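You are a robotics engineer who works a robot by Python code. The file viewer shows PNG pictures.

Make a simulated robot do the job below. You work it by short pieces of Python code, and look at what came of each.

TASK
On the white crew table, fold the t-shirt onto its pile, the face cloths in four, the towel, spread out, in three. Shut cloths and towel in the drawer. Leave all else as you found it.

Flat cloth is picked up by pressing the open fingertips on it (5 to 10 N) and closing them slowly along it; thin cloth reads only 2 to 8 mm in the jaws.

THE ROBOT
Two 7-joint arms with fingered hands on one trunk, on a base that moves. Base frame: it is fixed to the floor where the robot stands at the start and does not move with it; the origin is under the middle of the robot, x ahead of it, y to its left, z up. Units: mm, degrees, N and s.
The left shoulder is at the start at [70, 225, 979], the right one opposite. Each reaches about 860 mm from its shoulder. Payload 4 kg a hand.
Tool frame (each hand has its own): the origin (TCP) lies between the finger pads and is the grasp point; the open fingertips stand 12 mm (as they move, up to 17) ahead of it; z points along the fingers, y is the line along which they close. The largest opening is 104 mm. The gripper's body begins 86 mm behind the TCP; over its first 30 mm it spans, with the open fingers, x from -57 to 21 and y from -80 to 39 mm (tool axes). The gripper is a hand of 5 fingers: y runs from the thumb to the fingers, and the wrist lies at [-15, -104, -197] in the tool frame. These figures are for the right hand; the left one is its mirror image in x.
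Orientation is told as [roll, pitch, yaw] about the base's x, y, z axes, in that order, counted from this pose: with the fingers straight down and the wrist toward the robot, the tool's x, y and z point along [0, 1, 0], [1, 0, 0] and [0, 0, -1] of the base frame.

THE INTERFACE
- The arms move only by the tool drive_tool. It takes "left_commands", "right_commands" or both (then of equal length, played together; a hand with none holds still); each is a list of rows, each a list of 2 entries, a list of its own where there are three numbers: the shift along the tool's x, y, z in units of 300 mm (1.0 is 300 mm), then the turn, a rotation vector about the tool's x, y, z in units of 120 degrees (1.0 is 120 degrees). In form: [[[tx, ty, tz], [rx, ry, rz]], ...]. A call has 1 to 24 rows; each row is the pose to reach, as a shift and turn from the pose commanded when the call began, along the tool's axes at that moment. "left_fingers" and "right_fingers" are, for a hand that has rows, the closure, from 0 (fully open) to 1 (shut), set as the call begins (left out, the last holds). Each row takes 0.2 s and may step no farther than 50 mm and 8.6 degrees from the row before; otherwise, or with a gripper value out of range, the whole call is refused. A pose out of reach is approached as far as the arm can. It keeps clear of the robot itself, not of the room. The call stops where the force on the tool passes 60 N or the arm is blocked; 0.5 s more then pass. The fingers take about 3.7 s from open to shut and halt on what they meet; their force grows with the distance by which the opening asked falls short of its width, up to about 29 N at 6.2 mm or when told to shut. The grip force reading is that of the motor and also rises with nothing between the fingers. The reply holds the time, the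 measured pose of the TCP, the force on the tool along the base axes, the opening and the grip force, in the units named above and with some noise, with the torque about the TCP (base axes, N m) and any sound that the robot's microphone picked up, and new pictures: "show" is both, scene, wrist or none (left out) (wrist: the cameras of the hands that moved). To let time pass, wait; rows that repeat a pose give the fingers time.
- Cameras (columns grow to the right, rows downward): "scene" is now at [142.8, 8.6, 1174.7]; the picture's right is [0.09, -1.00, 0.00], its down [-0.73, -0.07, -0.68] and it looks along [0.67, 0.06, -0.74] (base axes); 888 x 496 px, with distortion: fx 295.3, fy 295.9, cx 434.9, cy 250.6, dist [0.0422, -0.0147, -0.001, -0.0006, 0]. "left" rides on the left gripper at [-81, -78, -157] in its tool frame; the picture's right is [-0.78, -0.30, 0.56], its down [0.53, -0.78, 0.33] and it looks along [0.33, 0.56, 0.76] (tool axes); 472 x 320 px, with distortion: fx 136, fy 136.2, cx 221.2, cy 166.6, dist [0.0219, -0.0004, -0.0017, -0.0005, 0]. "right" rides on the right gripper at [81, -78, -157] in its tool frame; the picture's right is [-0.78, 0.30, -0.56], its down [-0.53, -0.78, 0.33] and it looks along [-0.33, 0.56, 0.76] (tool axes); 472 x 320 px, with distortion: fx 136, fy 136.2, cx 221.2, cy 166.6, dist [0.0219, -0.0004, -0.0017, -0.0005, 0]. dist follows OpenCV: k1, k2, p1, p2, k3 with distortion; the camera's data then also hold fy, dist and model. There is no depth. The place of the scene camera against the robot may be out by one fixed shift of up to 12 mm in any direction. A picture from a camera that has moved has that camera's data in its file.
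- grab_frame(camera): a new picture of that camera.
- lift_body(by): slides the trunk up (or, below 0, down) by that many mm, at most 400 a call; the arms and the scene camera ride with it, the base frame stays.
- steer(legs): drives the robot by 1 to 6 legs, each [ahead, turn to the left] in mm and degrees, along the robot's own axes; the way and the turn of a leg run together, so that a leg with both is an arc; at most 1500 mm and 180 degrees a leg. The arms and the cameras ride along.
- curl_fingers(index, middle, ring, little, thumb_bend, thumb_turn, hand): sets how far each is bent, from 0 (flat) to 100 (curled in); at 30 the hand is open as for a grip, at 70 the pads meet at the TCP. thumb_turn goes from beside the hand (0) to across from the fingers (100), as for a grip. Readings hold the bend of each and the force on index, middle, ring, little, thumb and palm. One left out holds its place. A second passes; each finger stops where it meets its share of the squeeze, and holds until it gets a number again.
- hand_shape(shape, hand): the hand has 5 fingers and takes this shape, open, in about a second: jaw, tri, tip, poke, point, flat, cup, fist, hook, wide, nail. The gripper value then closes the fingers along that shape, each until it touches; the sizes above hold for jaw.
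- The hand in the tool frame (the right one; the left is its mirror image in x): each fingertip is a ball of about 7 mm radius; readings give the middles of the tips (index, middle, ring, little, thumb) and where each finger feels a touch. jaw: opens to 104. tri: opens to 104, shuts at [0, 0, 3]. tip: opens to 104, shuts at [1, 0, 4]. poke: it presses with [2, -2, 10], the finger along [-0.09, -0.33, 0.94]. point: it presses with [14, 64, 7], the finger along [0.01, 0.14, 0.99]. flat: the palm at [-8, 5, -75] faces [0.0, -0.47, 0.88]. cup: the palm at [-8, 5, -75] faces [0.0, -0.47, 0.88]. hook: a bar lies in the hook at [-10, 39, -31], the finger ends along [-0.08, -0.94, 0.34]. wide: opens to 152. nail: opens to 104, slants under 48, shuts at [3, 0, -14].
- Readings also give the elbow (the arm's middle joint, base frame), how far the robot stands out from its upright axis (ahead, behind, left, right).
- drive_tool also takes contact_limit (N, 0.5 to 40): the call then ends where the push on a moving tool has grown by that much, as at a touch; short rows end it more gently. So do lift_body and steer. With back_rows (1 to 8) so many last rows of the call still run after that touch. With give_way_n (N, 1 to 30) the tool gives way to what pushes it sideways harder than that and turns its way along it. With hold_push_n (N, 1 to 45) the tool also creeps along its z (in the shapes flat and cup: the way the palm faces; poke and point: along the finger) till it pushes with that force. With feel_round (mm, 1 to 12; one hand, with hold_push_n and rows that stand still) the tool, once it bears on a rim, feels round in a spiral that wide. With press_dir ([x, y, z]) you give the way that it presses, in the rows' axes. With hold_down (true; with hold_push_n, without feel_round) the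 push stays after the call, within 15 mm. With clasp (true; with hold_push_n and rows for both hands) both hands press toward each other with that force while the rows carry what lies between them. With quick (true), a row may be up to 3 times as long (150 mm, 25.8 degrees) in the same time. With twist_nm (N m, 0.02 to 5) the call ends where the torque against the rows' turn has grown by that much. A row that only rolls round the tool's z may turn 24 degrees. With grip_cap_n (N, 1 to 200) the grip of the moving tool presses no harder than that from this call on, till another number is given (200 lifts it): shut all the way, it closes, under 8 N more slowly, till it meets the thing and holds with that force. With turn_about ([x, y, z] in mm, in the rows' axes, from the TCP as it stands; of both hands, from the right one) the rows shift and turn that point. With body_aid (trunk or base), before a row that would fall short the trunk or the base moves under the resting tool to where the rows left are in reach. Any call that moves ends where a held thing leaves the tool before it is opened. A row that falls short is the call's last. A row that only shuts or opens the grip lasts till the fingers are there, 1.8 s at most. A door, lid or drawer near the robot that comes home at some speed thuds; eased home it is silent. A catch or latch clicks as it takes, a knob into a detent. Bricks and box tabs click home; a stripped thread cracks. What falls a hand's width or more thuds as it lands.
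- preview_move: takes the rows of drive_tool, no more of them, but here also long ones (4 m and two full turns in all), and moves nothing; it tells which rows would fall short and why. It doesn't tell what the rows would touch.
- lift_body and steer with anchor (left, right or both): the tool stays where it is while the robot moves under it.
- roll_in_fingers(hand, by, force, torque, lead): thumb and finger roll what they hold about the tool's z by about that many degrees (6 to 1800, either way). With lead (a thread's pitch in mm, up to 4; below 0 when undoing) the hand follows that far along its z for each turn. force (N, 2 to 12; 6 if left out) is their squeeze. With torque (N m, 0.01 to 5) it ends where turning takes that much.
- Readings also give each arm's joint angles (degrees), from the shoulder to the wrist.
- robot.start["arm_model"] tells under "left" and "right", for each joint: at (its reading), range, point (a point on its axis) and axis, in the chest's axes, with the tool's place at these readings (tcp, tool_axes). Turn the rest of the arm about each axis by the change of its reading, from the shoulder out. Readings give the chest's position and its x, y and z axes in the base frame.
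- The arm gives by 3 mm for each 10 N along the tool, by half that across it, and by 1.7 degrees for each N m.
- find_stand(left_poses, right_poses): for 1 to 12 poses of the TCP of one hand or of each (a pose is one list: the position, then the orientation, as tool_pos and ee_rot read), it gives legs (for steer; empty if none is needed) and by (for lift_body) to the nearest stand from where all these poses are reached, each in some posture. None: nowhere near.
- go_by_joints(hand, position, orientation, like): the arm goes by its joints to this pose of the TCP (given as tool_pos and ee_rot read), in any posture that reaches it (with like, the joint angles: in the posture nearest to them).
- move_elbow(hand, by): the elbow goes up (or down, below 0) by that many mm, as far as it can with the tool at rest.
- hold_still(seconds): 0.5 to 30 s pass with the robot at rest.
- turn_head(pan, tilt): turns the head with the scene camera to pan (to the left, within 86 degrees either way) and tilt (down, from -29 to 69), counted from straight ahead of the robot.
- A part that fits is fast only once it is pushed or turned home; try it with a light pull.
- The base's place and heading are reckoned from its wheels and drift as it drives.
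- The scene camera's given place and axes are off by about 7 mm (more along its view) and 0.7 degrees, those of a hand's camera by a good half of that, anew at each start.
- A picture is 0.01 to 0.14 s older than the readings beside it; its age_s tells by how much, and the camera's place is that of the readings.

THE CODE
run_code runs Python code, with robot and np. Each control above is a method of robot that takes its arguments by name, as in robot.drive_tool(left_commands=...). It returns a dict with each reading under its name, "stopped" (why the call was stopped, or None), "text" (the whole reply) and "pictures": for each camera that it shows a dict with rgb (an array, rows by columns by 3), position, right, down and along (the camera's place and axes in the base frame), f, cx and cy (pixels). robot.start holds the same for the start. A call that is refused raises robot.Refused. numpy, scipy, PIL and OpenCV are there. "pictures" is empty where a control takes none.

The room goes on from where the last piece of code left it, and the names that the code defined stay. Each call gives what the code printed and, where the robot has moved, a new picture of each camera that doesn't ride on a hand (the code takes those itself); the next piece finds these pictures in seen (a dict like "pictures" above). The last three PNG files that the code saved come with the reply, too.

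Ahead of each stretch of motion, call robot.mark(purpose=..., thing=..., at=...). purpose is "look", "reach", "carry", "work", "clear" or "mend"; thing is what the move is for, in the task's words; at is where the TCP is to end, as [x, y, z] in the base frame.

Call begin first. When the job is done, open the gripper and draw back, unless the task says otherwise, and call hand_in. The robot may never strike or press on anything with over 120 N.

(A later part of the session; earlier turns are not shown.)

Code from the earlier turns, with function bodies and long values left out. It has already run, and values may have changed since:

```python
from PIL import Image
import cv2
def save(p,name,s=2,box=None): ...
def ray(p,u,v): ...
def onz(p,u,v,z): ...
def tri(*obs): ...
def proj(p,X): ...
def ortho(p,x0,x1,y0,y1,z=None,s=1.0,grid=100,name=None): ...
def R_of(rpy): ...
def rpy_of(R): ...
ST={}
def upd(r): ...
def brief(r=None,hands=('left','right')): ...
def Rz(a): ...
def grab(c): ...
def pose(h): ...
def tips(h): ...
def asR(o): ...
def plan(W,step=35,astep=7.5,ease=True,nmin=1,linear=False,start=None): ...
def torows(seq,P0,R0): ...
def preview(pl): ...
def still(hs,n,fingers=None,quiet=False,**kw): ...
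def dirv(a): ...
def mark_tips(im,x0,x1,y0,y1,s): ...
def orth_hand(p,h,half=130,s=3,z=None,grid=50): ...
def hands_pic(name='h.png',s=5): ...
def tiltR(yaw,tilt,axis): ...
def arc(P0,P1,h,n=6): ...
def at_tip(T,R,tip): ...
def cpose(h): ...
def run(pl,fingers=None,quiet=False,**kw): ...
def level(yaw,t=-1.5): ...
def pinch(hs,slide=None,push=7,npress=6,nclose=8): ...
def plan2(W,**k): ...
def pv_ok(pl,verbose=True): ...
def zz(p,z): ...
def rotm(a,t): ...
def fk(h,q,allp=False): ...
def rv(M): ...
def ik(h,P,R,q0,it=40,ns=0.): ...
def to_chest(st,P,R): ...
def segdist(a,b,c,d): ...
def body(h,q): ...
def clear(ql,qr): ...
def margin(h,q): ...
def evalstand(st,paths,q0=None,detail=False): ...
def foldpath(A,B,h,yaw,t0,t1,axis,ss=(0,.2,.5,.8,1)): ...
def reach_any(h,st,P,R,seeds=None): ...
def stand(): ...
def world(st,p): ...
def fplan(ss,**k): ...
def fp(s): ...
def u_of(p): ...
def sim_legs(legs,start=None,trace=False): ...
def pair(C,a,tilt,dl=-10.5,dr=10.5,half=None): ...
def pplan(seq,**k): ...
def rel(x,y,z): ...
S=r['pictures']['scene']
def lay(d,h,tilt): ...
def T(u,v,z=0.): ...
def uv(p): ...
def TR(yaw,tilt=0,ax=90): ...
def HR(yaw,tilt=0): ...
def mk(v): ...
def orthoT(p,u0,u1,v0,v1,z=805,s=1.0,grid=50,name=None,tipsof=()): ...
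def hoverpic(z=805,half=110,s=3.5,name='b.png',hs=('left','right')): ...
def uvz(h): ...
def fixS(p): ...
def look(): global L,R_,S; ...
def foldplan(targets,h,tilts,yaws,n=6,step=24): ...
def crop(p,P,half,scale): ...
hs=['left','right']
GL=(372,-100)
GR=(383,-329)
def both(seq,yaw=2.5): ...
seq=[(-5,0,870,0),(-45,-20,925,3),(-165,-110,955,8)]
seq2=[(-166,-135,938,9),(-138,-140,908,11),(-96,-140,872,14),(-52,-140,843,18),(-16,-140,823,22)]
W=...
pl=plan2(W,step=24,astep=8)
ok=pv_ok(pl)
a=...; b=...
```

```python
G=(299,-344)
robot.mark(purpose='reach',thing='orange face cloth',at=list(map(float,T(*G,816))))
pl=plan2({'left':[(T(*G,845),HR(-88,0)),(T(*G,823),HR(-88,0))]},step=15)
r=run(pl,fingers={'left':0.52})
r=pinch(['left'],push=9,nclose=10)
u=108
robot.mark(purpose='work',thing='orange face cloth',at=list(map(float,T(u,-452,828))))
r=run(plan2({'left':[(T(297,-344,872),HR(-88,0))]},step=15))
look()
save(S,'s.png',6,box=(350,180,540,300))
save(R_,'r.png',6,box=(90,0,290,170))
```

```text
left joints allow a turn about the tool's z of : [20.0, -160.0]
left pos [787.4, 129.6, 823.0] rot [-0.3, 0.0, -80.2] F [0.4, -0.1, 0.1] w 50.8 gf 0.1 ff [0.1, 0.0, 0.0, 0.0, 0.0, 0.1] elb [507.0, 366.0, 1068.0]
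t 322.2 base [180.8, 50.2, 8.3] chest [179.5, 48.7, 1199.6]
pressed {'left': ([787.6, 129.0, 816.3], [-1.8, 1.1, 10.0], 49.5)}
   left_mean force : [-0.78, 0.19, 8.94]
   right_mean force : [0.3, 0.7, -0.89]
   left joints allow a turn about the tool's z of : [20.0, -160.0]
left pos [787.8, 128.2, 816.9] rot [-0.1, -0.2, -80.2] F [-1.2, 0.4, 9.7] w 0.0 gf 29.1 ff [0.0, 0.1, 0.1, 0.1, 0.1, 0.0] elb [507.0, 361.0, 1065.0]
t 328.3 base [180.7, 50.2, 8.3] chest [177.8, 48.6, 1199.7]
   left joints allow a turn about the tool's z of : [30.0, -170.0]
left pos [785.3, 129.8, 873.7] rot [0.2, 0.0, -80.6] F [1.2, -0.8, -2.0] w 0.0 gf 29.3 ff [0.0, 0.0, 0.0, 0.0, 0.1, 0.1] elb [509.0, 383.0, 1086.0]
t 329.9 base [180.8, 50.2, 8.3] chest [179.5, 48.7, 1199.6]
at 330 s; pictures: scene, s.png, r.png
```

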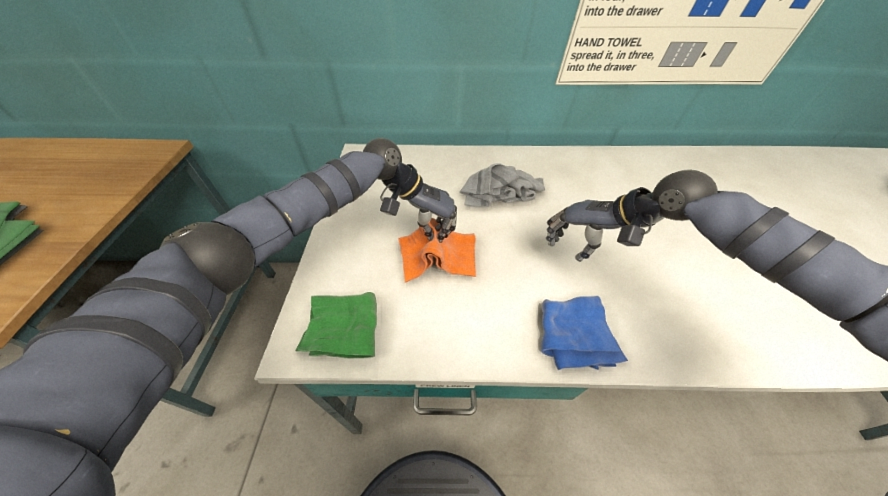

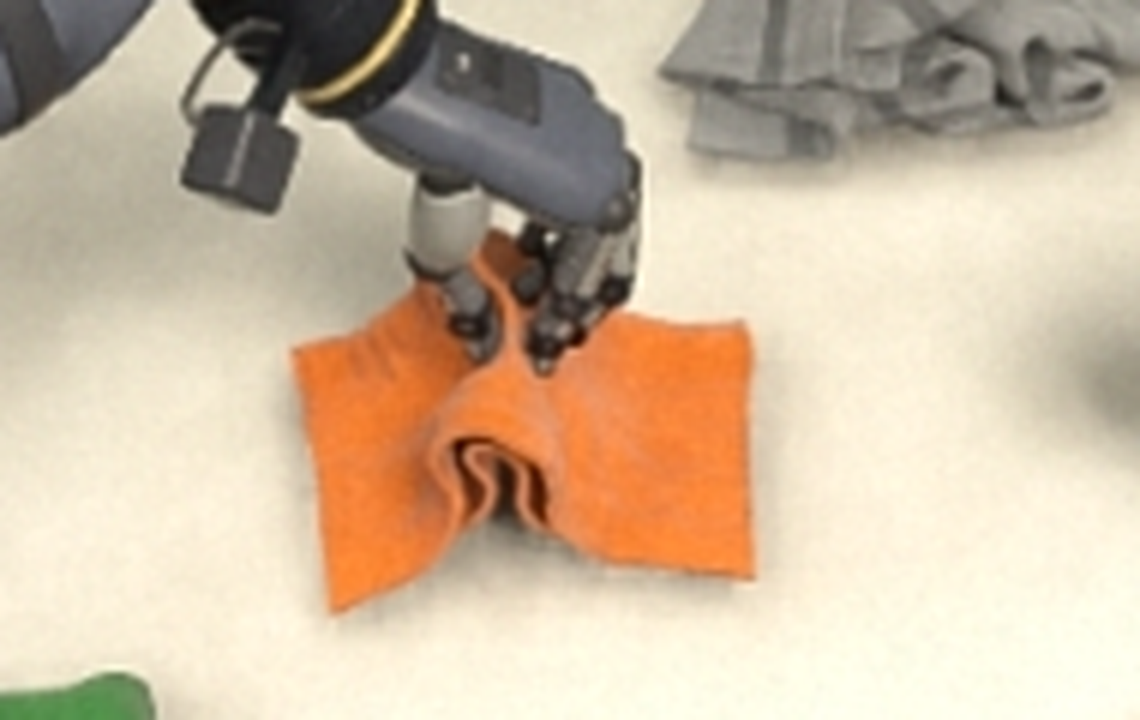

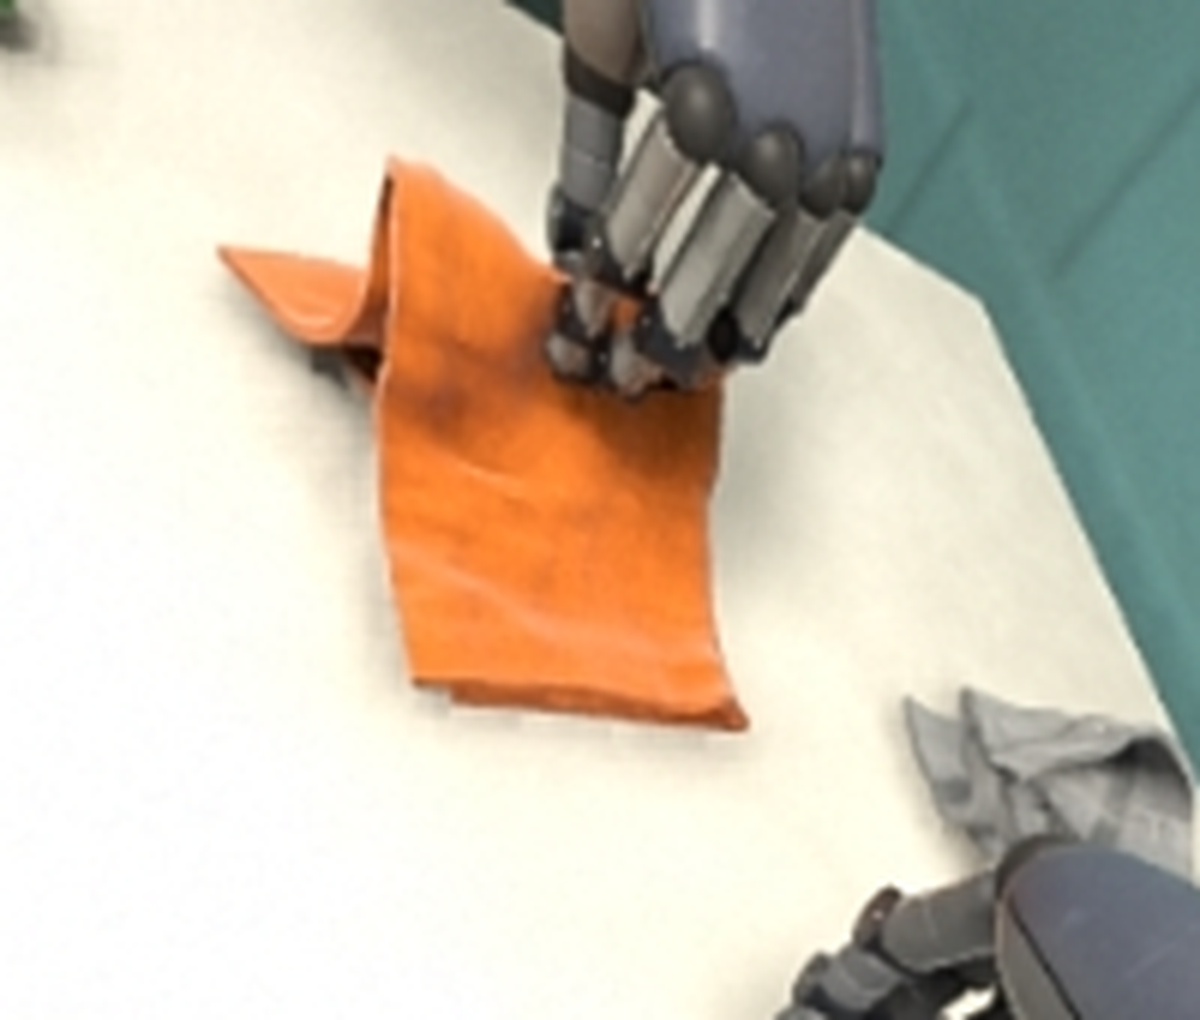

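```python
u=112
seq=[(T(285,-338,925),HR(-88,0)),(T(190,-305,965),HR(-90,0)),(T(u+4,-290,960),HR(-90,0)),(T(u,-292,945),HR(-90,2)),(T(u,-325,912),HR(-90,5)),(T(u,-370,872),HR(-90,11)),(T(u,-415,843),HR(-90,17)),(T(u,-447,827),HR(-90,22))]
pl=plan2({'left':seq},step=19,astep=7)
ok=pv_ok(pl); print(len(pl['left']),ok)
if ok:
    r=run(pl)
    look()
    save(S,'s.png',6,box=(370,260,560,380))
    save(L,'l.png',3)
```

```text
25 True
   left joints allow a turn about the tool's z of : [60.0, -110.0]
left pos [614.6, 2.8, 826.8] rot [-0.1, 22.1, -82.7] F [-1.4, -0.3, 0.5] w 0.0 gf 28.8 ff [0.1, 0.0, 0.0, 0.0, 0.0, 0.0] elb [520.0, 318.0, 1074.0]
t 336.1 base [180.8, 50.2, 8.3] chest [179.4, 48.8, 1199.7]
at 336 s; pictures: scene, s.png, l.png
```

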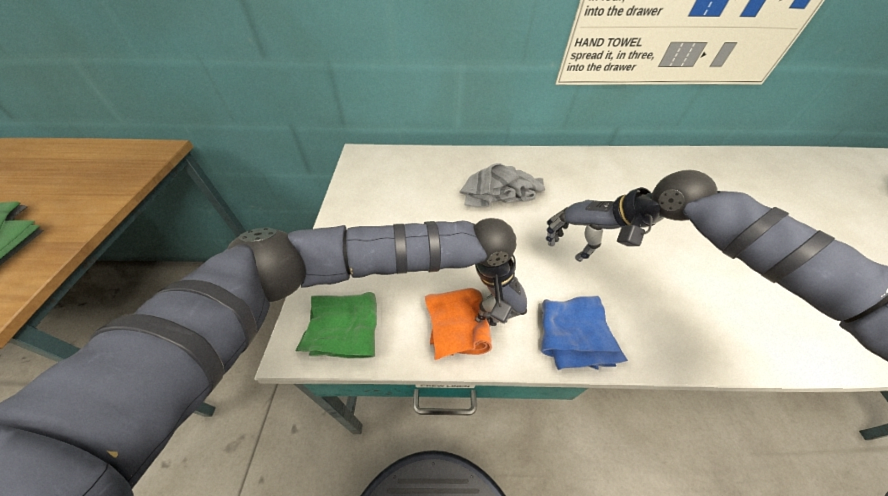

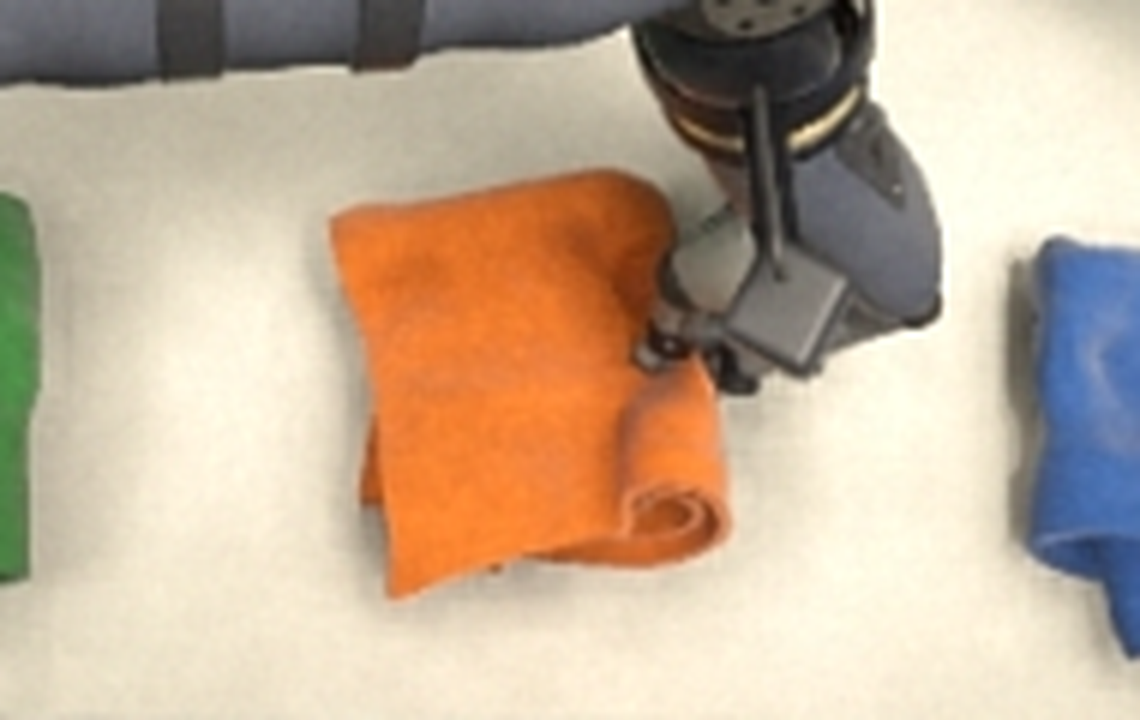

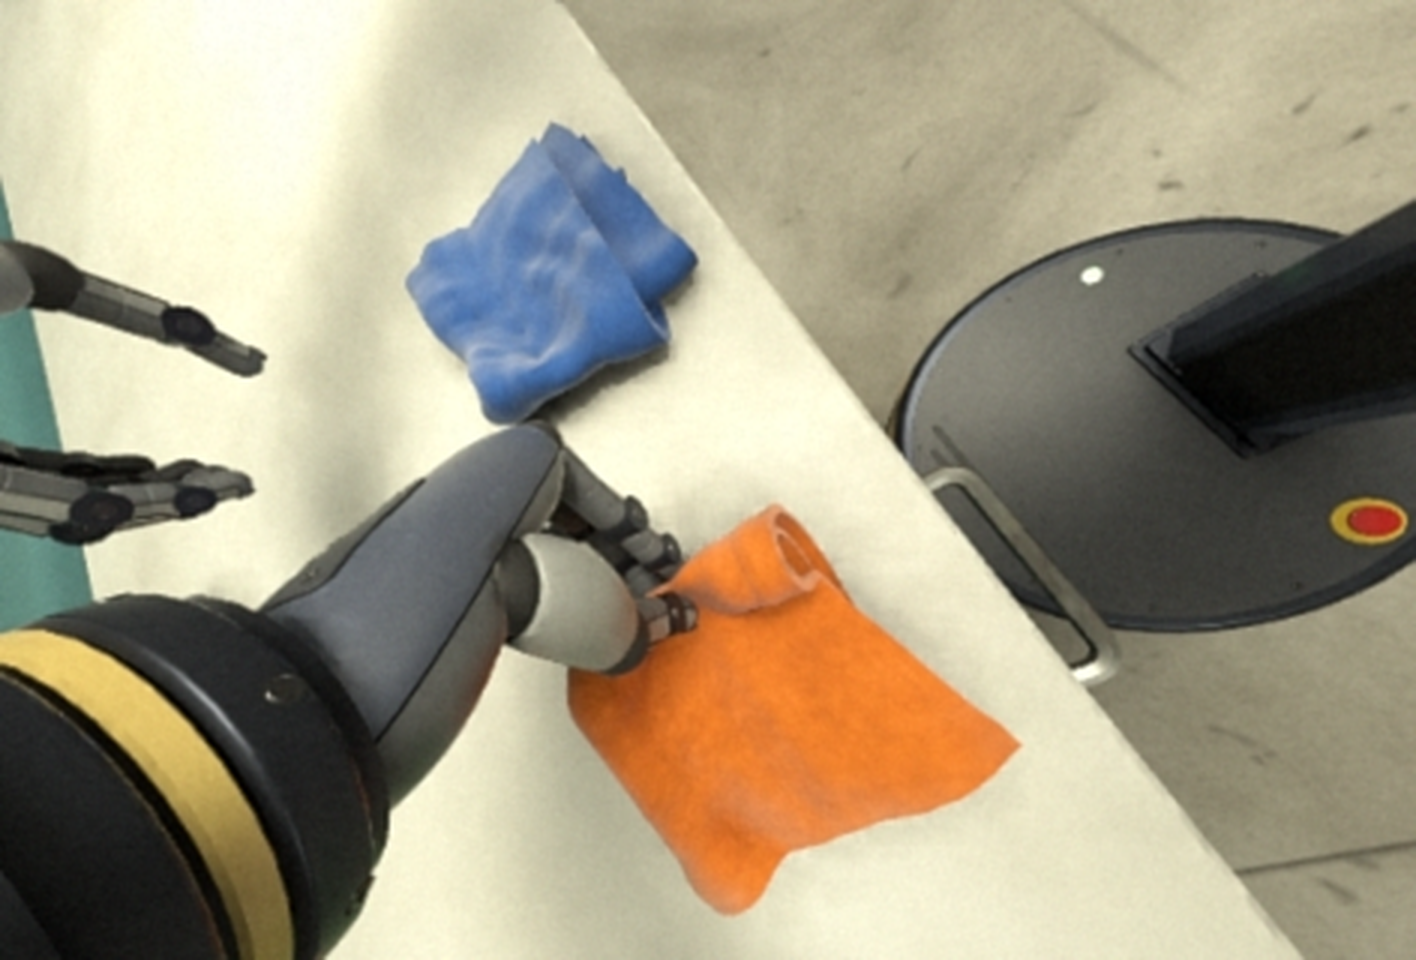

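```python
robot.mark(purpose='clear',thing='orange face cloth',at=list(map(float,T(250,-420,900))))
r=still(['left'],3,fingers={'left':0.66},quiet=True)
pl=plan2({'left':[(T(u,-458,842),HR(-90,18)),(T(125,-468,885),HR(-85,10)),(T(260,-400,915),HR(-60,0))]},step=22,astep=8)
r=run(pl)
look()
a=orthoT(S,-10,230,-510,-270,z=810,s=3.5,grid=25)
b=orthoT(L,-10,230,-510,-270,z=810,s=3.5,grid=25)
Image.fromarray(np.hstack([a,b])).save('b.png')
save(S,'s.png',4,box=(280,260,650,390))
```

```text
left joints allow a turn about the tool's z of : [70.0, -140.0]
left pos [756.4, 67.5, 915.3] rot [0.0, 0.1, -52.7] F [-0.5, -0.1, -1.1] w 36.8 gf 0.1 ff [0.1, 0.0, 0.0, 0.1, 0.0, 0.0] elb [505.0, 396.0, 1089.0]
t 340.2 base [180.7, 50.2, 8.3] chest [179.4, 48.7, 1200.0]
at 340 s; pictures: scene, b.png, s.png
```

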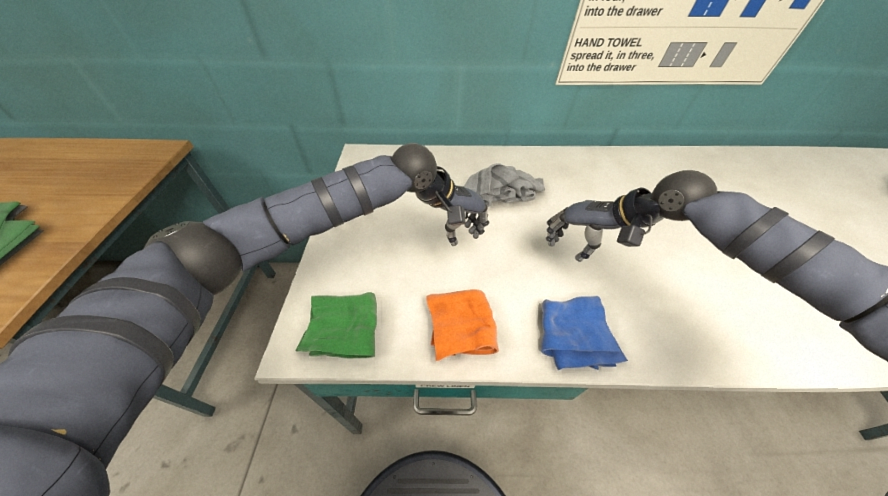

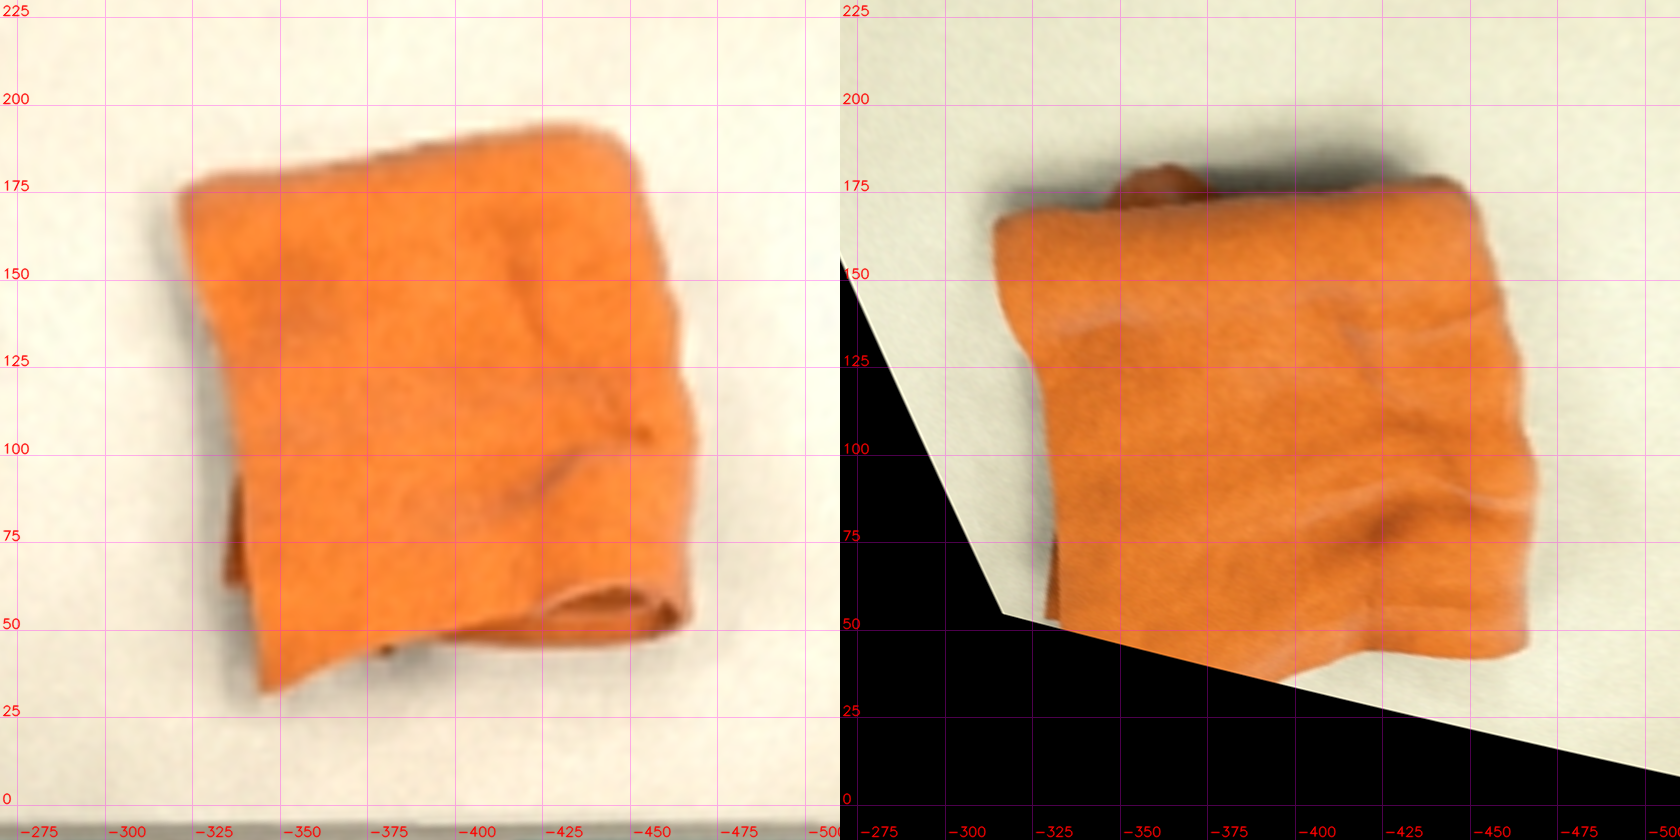

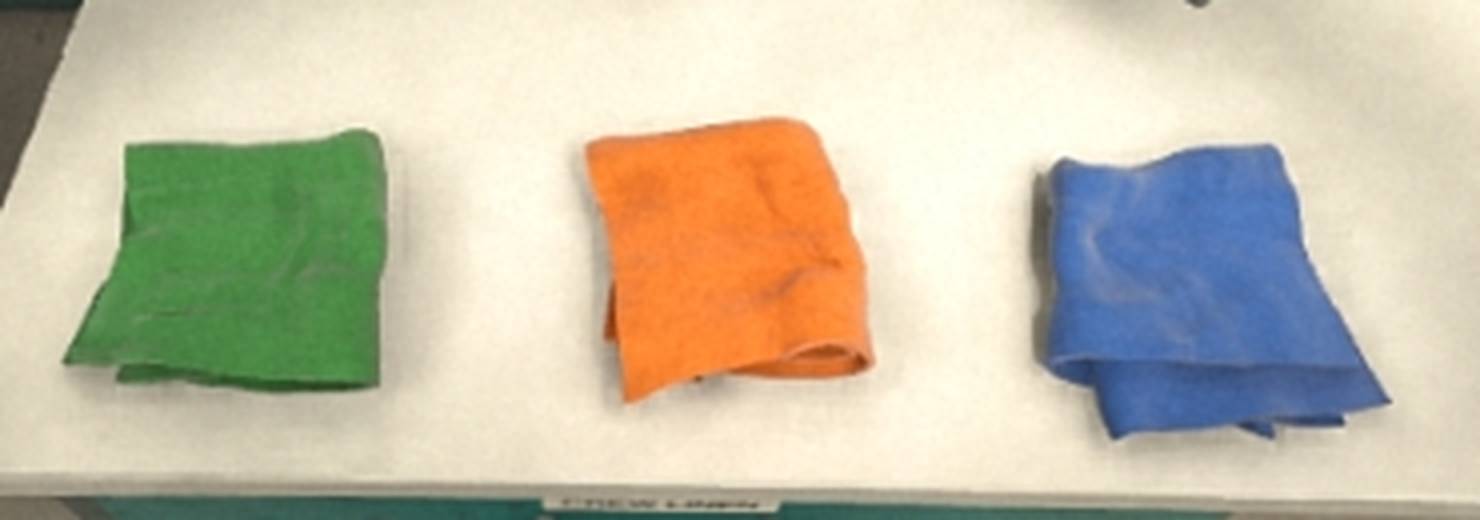

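```python
def crop(p,P,half,size=600,gain=1.0):
    c=np.array(proj(p,np.array(P))).ravel()[:2]
    im=Image.fromarray(p['rgb']).crop((int(c[0]-half),int(c[1]-half),int(c[0]+half),int(c[1]+half)))
    return np.clip(np.array(im.resize((size,size),Image.BICUBIC))*gain,0,255).astype(np.uint8)
def avg(cam,n=6):
    ps=[grab(cam) for i in range(n)]
    p=dict(ps[-1]); p['rgb']=np.mean([q['rgb'].astype(float) for q in ps],0).astype(np.uint8)
    return fixS(p) if cam=='scene' else p
S=avg('scene');L=avg('left');R_=avg('right')
P=T(570,-520,830)
Image.fromarray(np.hstack([crop(S,P,52),crop(L,P,62),crop(R_,P,55)])).save('b.png')
save(R_,'r.png',3); save(L,'l.png',3)
```

```text
at 340 s; pictures: b.png, r.png, l.png
```

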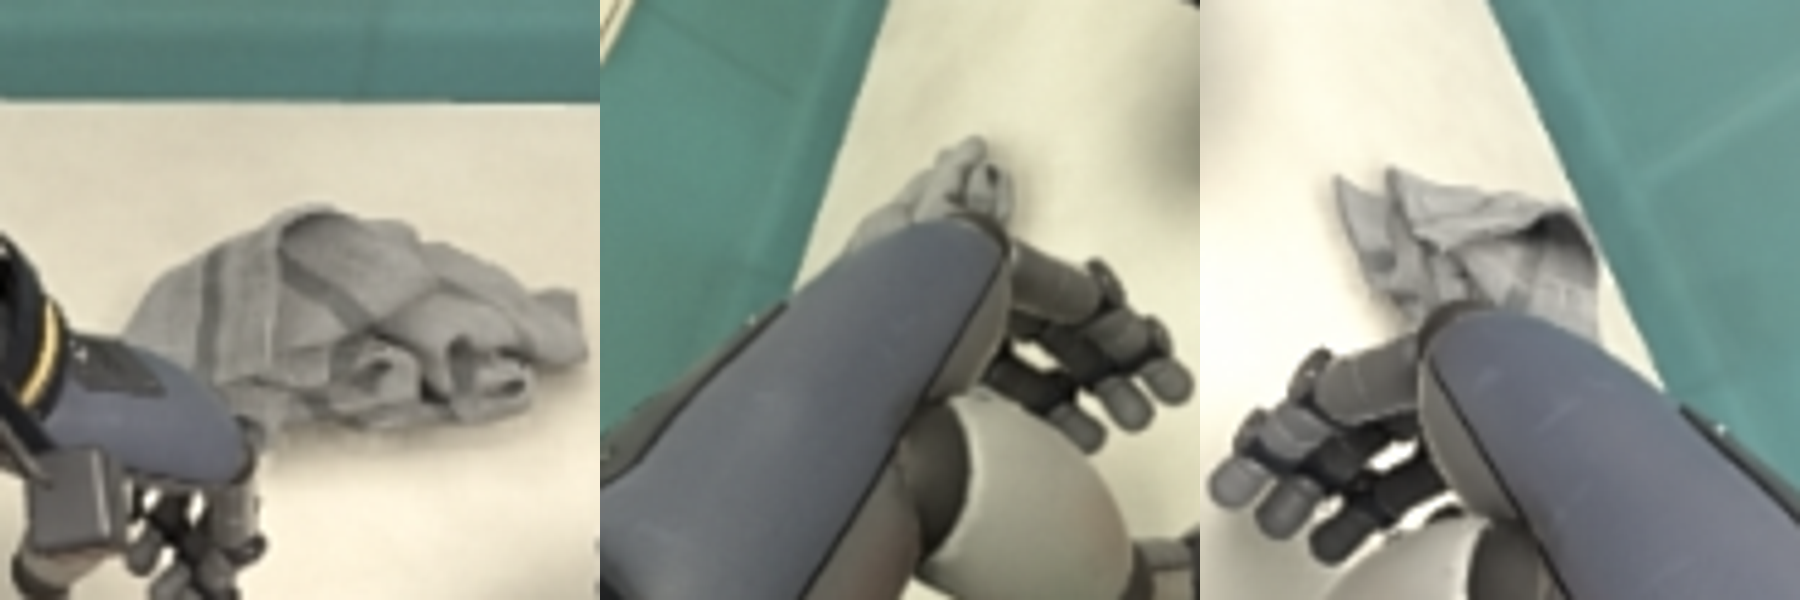

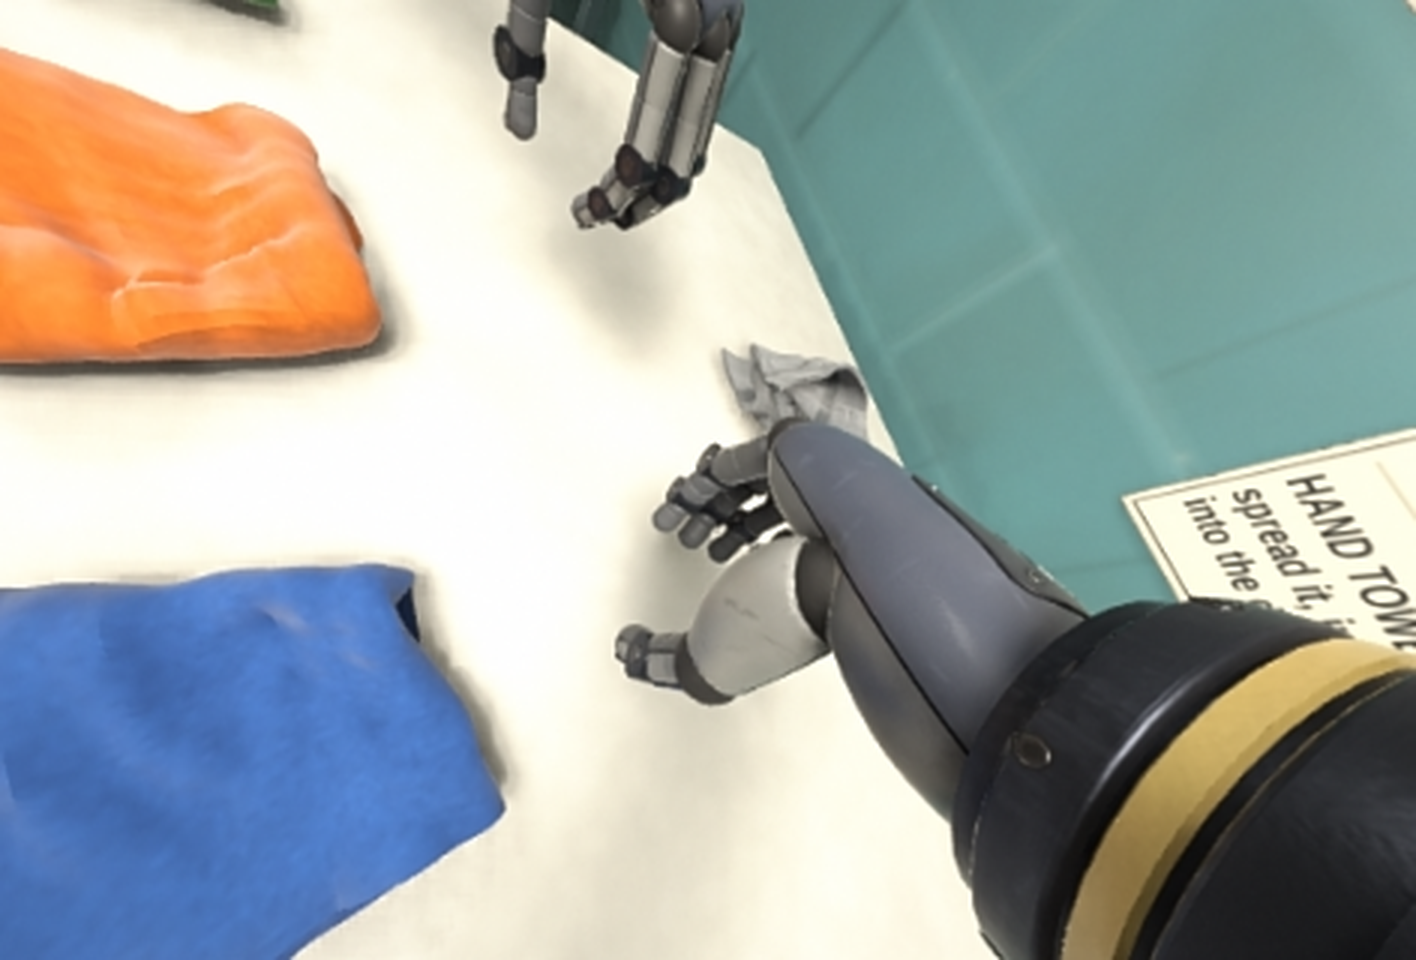

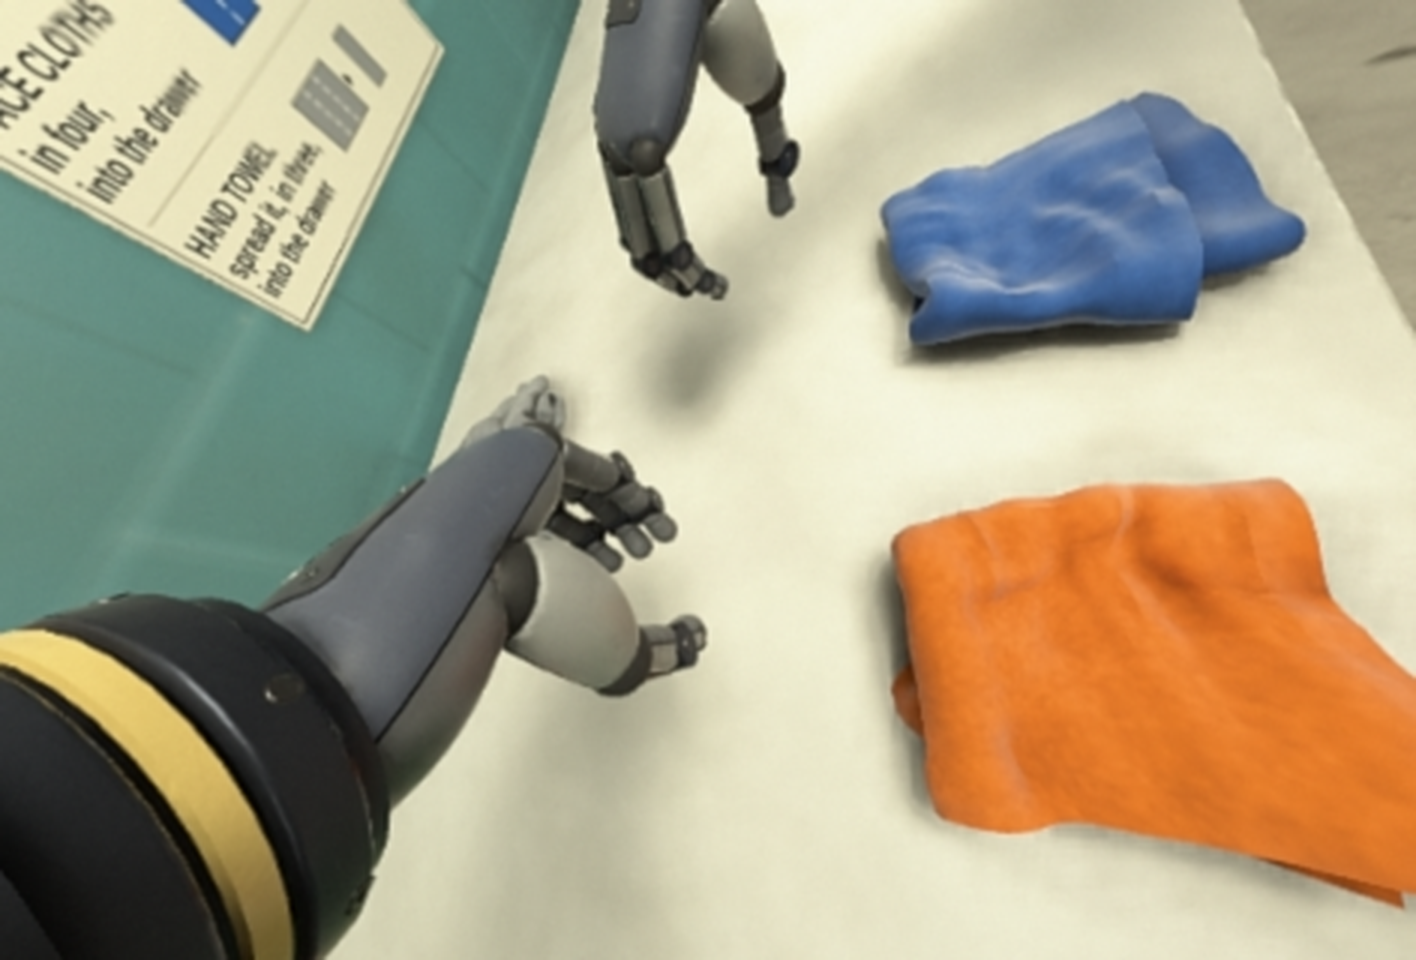

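```python
robot.mark(purpose='reach',thing='towel',at=list(map(float,T(490,-335,905))))
r=upd(robot.steer(legs=[[75,0]])); brief(r,hs)
W={'left':[(T(490,-335,905),HR(0,0))],'right':[(T(490,-710,905),HR(0,0))]}
pl=plan2(W,step=26,astep=8)
ok=pv_ok(pl); print(len(pl['left']),ok, uv(ST['base_pos'][:2]+[0]) if 'base_pos' in ST else [k for k in ST if 'base' in k])
if ok:
    r=run(pl,fingers={'left':0.62,'right':0.62})
    S=avg('scene');L=avg('left');R_=avg('right')
    P=T(570,-520,830)
    Image.fromarray(np.hstack([crop(S,P,52),crop(L,P,75),crop(R_,P,75)])).save('b.png')
```

```text
left pos [831.6, 78.9, 914.9] rot [0.0, 0.2, -52.6] F [-0.8, -1.5, -0.1] w 36.8 gf 0.0 ff [0.1, 0.0, 0.1, 0.0, 0.1, 0.0] elb [580.0, 407.0, 1089.0]
right pos [845.6, -139.5, 899.3] rot [-0.3, -0.1, 52.6] F [0.0, 0.3, -1.4] w 46.0 gf 0.0 ff [0.1, 0.1, 0.1, 0.0, 0.1, 0.0] elb [540.0, -412.0, 1109.0]
t 341.8 base [254.9, 59.1, 8.4] chest [254.7, 59.4, 1200.0]
9 True []
   left joints allow a turn about the tool's z of : [50.0, -40.0]
   right joints allow a turn about the tool's z of : [80.0, -40.0]
left pos [974.9, 163.4, 905.7] rot [-0.2, -0.1, 7.7] F [-0.8, -0.3, 0.2] w 39.8 gf 0.0 ff [0.1, 0.1, 0.0, 0.1, 0.0, 0.0] elb [607.0, 331.0, 1110.0]
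right pos [1023.8, -208.6, 905.8] rot [0.0, 0.1, 7.7] F [-0.7, 0.2, -1.6] w 37.5 gf 0.1 ff [0.0, 0.1, 0.1, 0.1, 0.0, 0.0] elb [624.0, -323.0, 1105.0]
t 344.1 base [254.6, 59.0, 8.4] chest [254.5, 59.9, 1199.1]
at 344 s; pictures: scene, b.png
```

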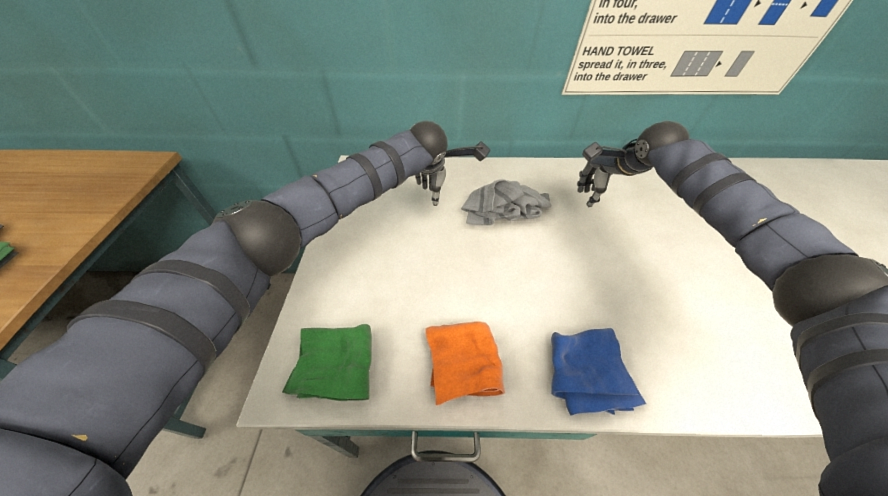

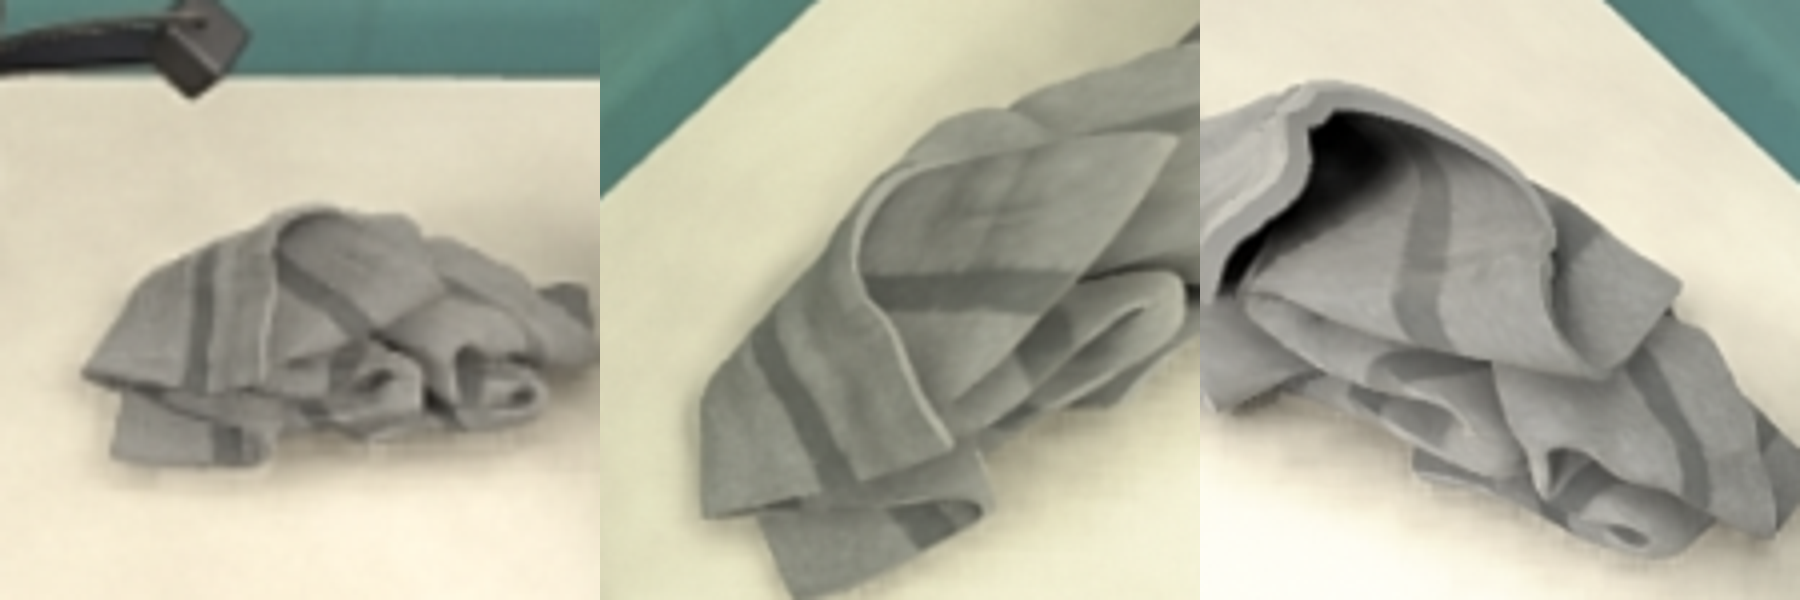

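```python
def big(p,P,half,name,size=1100):
    c=np.array(proj(p,np.array(P))).ravel()[:2]
    x0,y0=int(c[0]-half),int(c[1]-half*0.8)
    im=Image.fromarray(p['rgb']).crop((x0,y0,x0+2*half,y0+int(1.6*half)))
    s=size/(2*half)
    a=np.array(im.resize((size,int(1.6*half*s)),Image.LANCZOS)).astype(float)
    a=np.clip((a-40)*1.45,0,255).astype(np.uint8).copy()
    for x in range((x0//20+1)*20,x0+2*half,20): cv2.putText(a,str(x),(int((x-x0+.5)*s)-12,14),0,0.45,(255,0,0),1); cv2.line(a,(int((x-x0+.5)*s),18),(int((x-x0+.5)*s),28),(255,0,0),1)
    for y in range((y0//20+1)*20,y0+int(1.6*half),20): cv2.putText(a,str(y),(0,int((y-y0+.5)*s)+5),0,0.45,(255,0,0),1); cv2.line(a,(30,int((y-y0+.5)*s)),(40,int((y-y0+.5)*s)),(255,0,0),1)
    Image.fromarray(a).save(name); return x0,y0,s
print(big(L,P,100,'l.png',1300),big(R_,P,100,'r.png',1300),big(S,P,55,'s.png',1100))
```

```text
(219, 26, 6.5) (20, 23, 6.5) (444, 152, 10.0)
at 344 s; pictures: l.png, r.png, s.png
```

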